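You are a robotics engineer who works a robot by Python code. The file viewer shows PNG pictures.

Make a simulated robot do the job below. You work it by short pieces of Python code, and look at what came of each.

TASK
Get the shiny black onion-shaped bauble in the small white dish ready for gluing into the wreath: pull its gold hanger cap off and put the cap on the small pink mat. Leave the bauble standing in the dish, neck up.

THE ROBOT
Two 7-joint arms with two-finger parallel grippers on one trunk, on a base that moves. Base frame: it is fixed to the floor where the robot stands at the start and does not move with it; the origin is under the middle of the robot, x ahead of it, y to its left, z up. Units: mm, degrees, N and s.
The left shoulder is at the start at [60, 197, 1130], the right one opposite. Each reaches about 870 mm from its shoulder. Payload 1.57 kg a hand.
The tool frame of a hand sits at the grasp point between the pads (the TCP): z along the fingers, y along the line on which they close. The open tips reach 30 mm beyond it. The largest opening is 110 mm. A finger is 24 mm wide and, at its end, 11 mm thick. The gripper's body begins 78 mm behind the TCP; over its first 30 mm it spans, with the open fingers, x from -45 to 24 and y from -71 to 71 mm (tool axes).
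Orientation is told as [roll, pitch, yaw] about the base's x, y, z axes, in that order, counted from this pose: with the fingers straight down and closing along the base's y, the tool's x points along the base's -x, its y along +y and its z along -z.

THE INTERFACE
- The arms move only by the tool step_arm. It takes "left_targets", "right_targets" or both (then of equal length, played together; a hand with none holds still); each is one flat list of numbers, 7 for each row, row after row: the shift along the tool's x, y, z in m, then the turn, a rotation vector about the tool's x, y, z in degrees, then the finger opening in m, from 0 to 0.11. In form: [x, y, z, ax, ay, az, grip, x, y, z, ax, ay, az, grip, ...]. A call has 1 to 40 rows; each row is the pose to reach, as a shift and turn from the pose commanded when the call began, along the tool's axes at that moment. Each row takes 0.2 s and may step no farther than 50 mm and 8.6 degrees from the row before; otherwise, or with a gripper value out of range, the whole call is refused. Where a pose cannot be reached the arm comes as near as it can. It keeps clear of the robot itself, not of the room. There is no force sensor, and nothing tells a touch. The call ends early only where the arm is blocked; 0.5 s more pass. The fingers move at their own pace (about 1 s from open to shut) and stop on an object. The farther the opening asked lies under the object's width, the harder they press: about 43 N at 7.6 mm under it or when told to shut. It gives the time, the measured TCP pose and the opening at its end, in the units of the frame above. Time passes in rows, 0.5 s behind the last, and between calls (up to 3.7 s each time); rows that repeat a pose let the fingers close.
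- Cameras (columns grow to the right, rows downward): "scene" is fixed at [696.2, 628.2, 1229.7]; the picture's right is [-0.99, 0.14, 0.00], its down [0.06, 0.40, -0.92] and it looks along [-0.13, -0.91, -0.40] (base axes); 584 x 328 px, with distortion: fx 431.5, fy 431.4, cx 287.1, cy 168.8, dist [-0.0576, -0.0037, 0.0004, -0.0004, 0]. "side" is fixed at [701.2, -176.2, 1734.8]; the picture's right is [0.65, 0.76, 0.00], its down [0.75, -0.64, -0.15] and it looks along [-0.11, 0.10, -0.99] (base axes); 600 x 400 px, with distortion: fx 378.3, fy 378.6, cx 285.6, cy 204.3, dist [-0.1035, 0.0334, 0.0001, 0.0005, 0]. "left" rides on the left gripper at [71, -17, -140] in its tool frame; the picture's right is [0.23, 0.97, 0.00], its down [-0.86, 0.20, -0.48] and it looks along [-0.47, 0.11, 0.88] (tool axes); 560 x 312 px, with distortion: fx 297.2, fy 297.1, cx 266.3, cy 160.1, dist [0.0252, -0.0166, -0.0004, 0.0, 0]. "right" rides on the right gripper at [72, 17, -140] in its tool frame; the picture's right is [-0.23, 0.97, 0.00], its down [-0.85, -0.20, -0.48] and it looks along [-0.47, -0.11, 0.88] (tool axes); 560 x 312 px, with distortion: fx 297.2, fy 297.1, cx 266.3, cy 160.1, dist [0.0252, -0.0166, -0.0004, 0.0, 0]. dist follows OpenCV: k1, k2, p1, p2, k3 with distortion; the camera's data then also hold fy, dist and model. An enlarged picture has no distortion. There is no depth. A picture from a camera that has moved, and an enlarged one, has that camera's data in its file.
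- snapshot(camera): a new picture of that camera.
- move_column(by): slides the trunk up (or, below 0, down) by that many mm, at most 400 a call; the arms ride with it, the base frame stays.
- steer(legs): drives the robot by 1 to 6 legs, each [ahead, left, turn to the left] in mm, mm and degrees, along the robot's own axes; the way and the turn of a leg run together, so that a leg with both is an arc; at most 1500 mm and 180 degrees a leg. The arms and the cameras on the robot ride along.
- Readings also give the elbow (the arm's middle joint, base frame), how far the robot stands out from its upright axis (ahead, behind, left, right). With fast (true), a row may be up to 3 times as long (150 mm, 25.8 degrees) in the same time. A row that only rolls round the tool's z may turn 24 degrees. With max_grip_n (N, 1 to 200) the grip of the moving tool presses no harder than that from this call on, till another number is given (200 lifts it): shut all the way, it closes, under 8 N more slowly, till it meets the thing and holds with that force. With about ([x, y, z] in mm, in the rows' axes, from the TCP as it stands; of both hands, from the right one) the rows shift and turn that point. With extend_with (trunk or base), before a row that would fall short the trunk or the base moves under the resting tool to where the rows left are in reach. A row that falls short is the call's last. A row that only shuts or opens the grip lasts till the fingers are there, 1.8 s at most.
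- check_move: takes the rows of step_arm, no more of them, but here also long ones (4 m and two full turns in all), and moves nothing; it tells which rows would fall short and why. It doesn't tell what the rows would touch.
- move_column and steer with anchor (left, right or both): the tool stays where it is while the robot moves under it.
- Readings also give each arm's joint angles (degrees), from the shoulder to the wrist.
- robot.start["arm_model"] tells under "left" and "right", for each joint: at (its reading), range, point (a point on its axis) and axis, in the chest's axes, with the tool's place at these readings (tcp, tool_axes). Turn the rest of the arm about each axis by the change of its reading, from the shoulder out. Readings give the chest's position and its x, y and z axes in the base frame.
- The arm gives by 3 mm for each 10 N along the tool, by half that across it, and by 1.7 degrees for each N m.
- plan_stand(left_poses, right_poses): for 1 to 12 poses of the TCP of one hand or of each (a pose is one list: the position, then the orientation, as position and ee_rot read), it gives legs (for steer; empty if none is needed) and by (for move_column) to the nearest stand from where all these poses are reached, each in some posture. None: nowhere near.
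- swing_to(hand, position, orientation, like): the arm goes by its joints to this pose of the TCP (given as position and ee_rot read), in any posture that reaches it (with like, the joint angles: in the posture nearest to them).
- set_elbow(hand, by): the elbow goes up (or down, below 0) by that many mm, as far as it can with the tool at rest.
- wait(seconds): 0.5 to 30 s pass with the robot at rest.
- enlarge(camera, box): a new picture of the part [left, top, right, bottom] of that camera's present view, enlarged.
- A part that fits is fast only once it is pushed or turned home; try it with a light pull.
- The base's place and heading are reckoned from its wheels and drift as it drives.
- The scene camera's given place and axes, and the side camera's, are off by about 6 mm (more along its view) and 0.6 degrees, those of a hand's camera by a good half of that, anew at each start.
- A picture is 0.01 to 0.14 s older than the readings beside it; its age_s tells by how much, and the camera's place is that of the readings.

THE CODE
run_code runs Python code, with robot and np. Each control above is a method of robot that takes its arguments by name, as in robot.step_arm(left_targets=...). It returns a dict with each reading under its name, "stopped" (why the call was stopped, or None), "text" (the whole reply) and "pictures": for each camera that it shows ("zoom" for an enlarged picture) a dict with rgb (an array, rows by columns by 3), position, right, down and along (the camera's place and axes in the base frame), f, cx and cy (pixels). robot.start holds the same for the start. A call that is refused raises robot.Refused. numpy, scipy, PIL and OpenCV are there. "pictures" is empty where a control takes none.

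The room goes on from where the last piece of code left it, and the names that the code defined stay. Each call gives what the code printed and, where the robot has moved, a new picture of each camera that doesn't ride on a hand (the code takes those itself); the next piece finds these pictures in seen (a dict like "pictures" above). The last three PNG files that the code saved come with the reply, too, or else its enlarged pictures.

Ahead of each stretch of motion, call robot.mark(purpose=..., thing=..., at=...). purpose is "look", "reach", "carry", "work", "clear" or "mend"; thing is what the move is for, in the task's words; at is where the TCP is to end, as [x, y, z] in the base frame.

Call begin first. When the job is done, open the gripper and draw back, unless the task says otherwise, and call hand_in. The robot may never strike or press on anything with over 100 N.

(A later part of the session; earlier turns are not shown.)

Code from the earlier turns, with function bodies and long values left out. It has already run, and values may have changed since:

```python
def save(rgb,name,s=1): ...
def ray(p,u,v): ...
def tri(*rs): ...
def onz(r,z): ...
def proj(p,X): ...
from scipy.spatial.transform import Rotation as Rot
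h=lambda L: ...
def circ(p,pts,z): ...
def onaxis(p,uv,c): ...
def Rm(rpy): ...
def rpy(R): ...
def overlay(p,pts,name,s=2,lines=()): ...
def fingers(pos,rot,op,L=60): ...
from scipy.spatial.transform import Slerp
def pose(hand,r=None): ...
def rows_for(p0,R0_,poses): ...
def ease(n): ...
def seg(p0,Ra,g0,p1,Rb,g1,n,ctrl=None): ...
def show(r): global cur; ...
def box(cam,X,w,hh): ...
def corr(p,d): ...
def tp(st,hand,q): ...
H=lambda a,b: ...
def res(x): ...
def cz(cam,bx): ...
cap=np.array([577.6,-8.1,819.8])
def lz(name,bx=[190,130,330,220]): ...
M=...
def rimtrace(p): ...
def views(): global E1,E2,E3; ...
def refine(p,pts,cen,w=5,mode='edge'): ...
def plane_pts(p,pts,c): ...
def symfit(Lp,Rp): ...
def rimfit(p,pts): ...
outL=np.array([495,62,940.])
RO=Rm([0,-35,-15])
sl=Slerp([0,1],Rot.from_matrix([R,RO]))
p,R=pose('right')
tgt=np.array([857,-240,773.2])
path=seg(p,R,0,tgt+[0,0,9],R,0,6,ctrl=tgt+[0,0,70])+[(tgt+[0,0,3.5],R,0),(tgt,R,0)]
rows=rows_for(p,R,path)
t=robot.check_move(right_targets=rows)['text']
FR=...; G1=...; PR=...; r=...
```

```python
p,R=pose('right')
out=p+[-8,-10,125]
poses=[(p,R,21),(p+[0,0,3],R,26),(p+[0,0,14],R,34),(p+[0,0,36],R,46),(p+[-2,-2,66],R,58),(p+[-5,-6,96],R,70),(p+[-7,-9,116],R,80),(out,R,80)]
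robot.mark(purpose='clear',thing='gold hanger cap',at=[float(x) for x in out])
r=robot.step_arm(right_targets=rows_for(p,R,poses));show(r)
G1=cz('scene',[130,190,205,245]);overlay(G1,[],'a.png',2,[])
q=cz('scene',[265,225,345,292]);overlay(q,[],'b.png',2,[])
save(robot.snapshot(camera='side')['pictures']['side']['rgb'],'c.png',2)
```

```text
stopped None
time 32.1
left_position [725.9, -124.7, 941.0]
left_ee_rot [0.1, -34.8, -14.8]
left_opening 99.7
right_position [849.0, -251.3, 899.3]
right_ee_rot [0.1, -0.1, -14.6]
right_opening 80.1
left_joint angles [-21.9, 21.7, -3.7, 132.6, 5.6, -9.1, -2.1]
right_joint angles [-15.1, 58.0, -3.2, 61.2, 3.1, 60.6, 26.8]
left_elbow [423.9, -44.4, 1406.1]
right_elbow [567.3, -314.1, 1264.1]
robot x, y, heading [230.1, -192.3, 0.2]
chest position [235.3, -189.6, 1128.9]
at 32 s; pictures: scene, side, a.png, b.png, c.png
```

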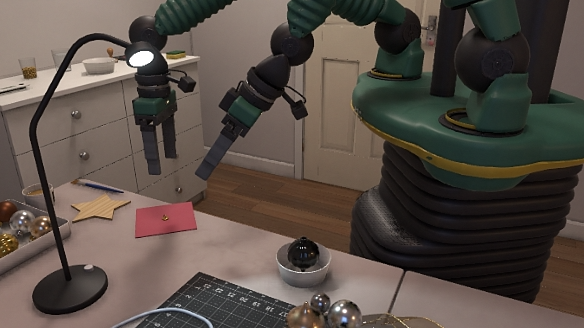

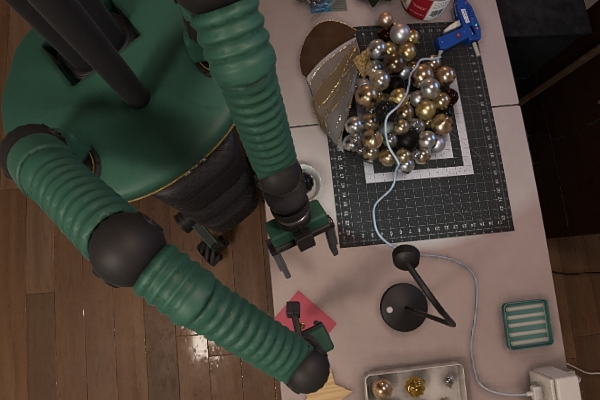

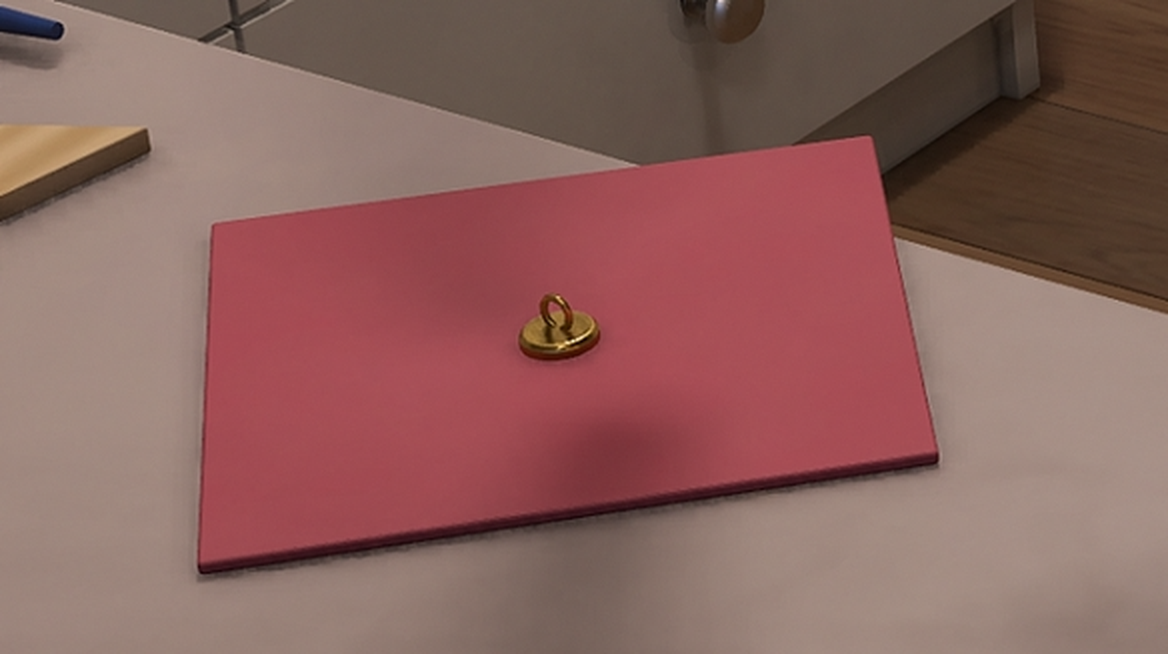

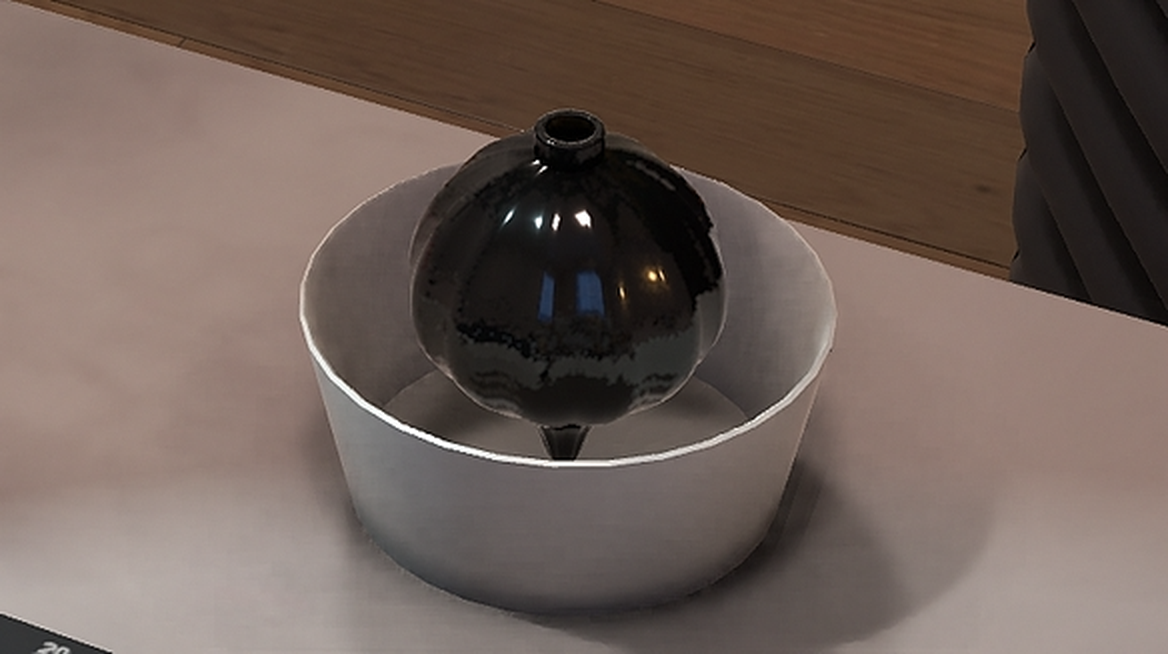

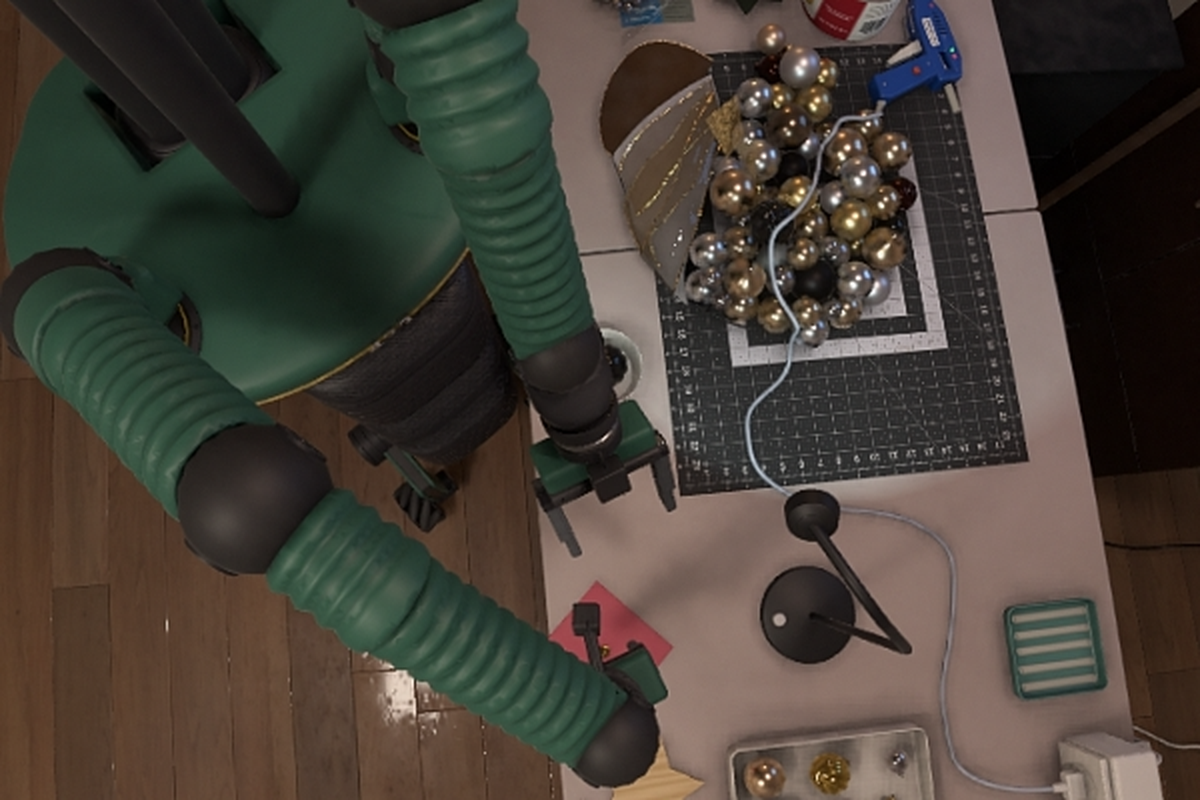

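```python
q=cz('left',[170,40,240,88]);overlay(q,[],'a.png',2,[])
q=cz('right',[235,55,315,110]);overlay(q,[],'b.png',2,[])
q=cz('scene',[150,207,180,227]);overlay(q,[],'c.png',2,[])
```

```text
at 32 s; pictures: a.png, b.png, c.png
```

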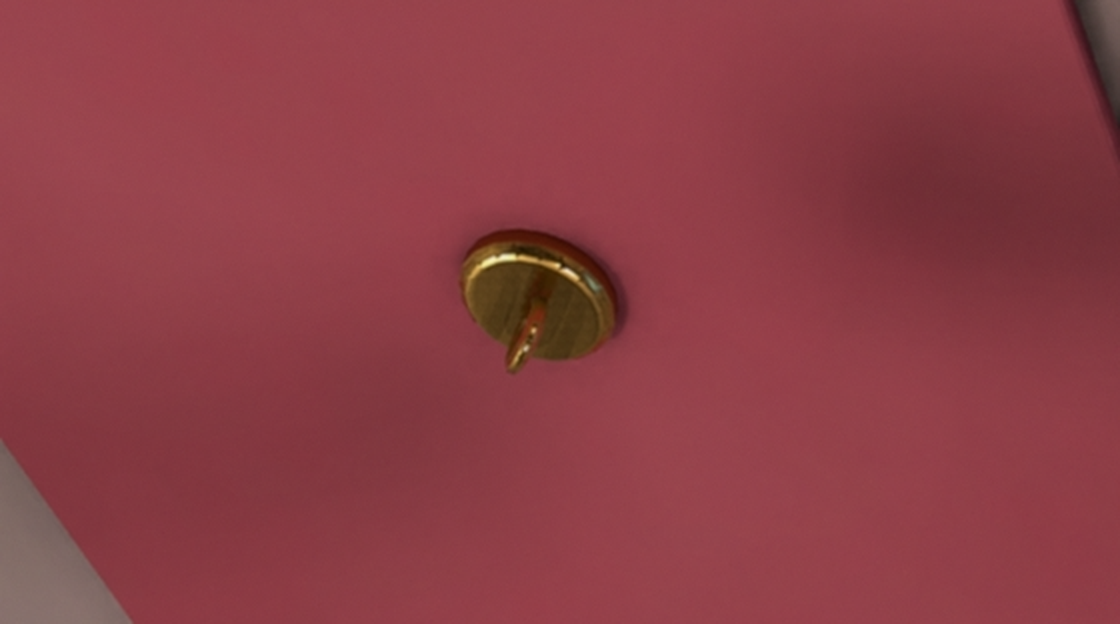

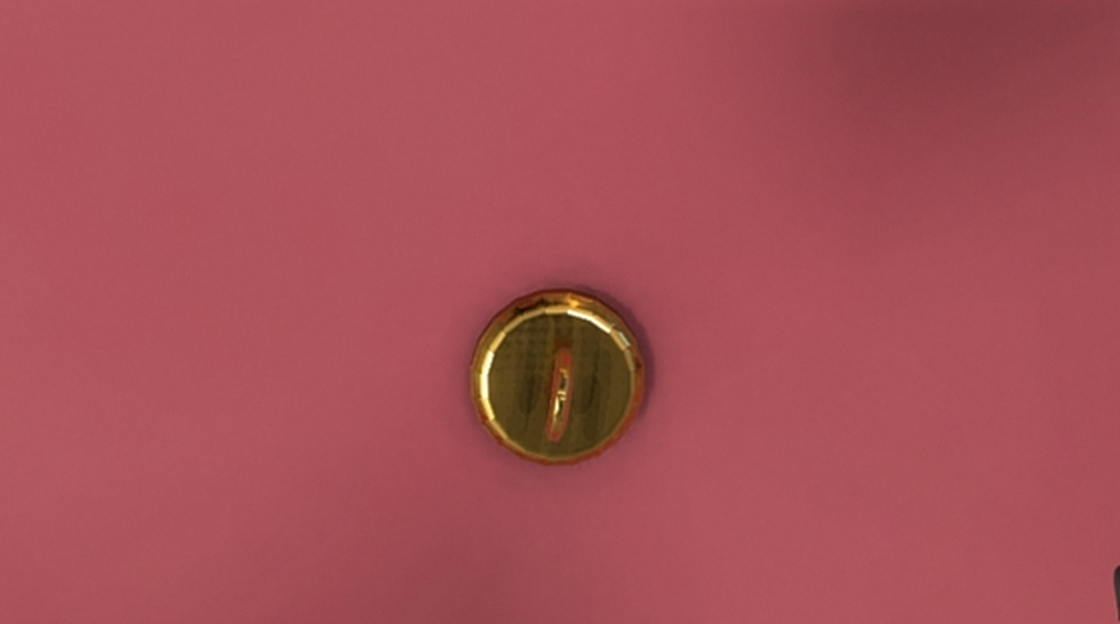

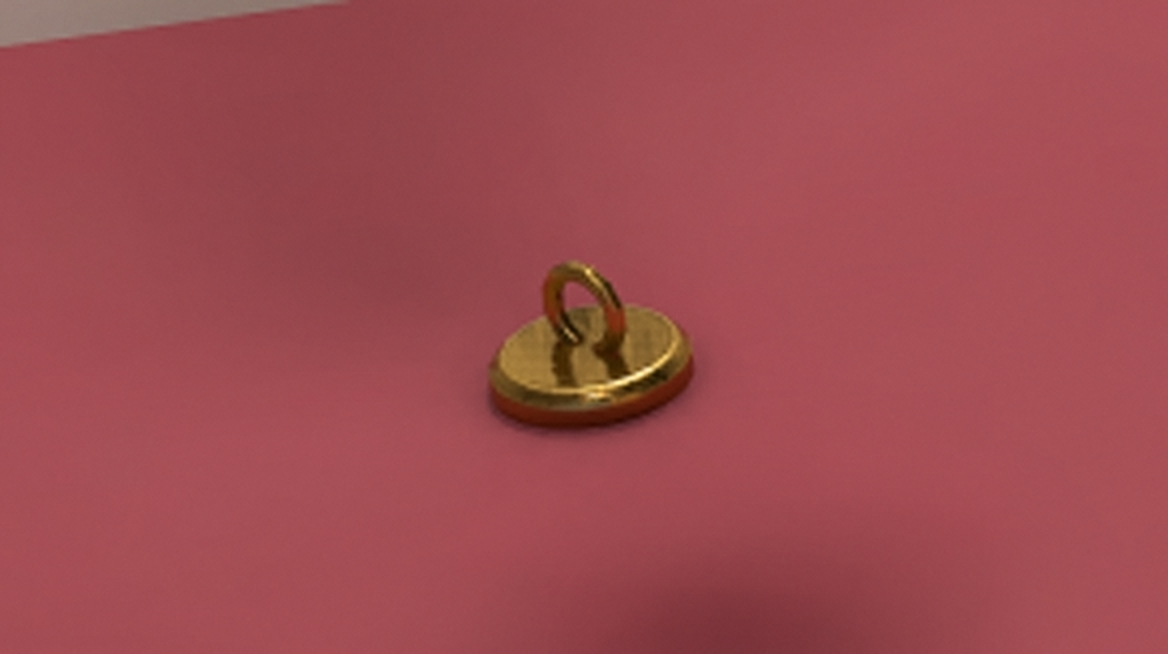

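Request:
hand_in()

```text
Handed in.
```

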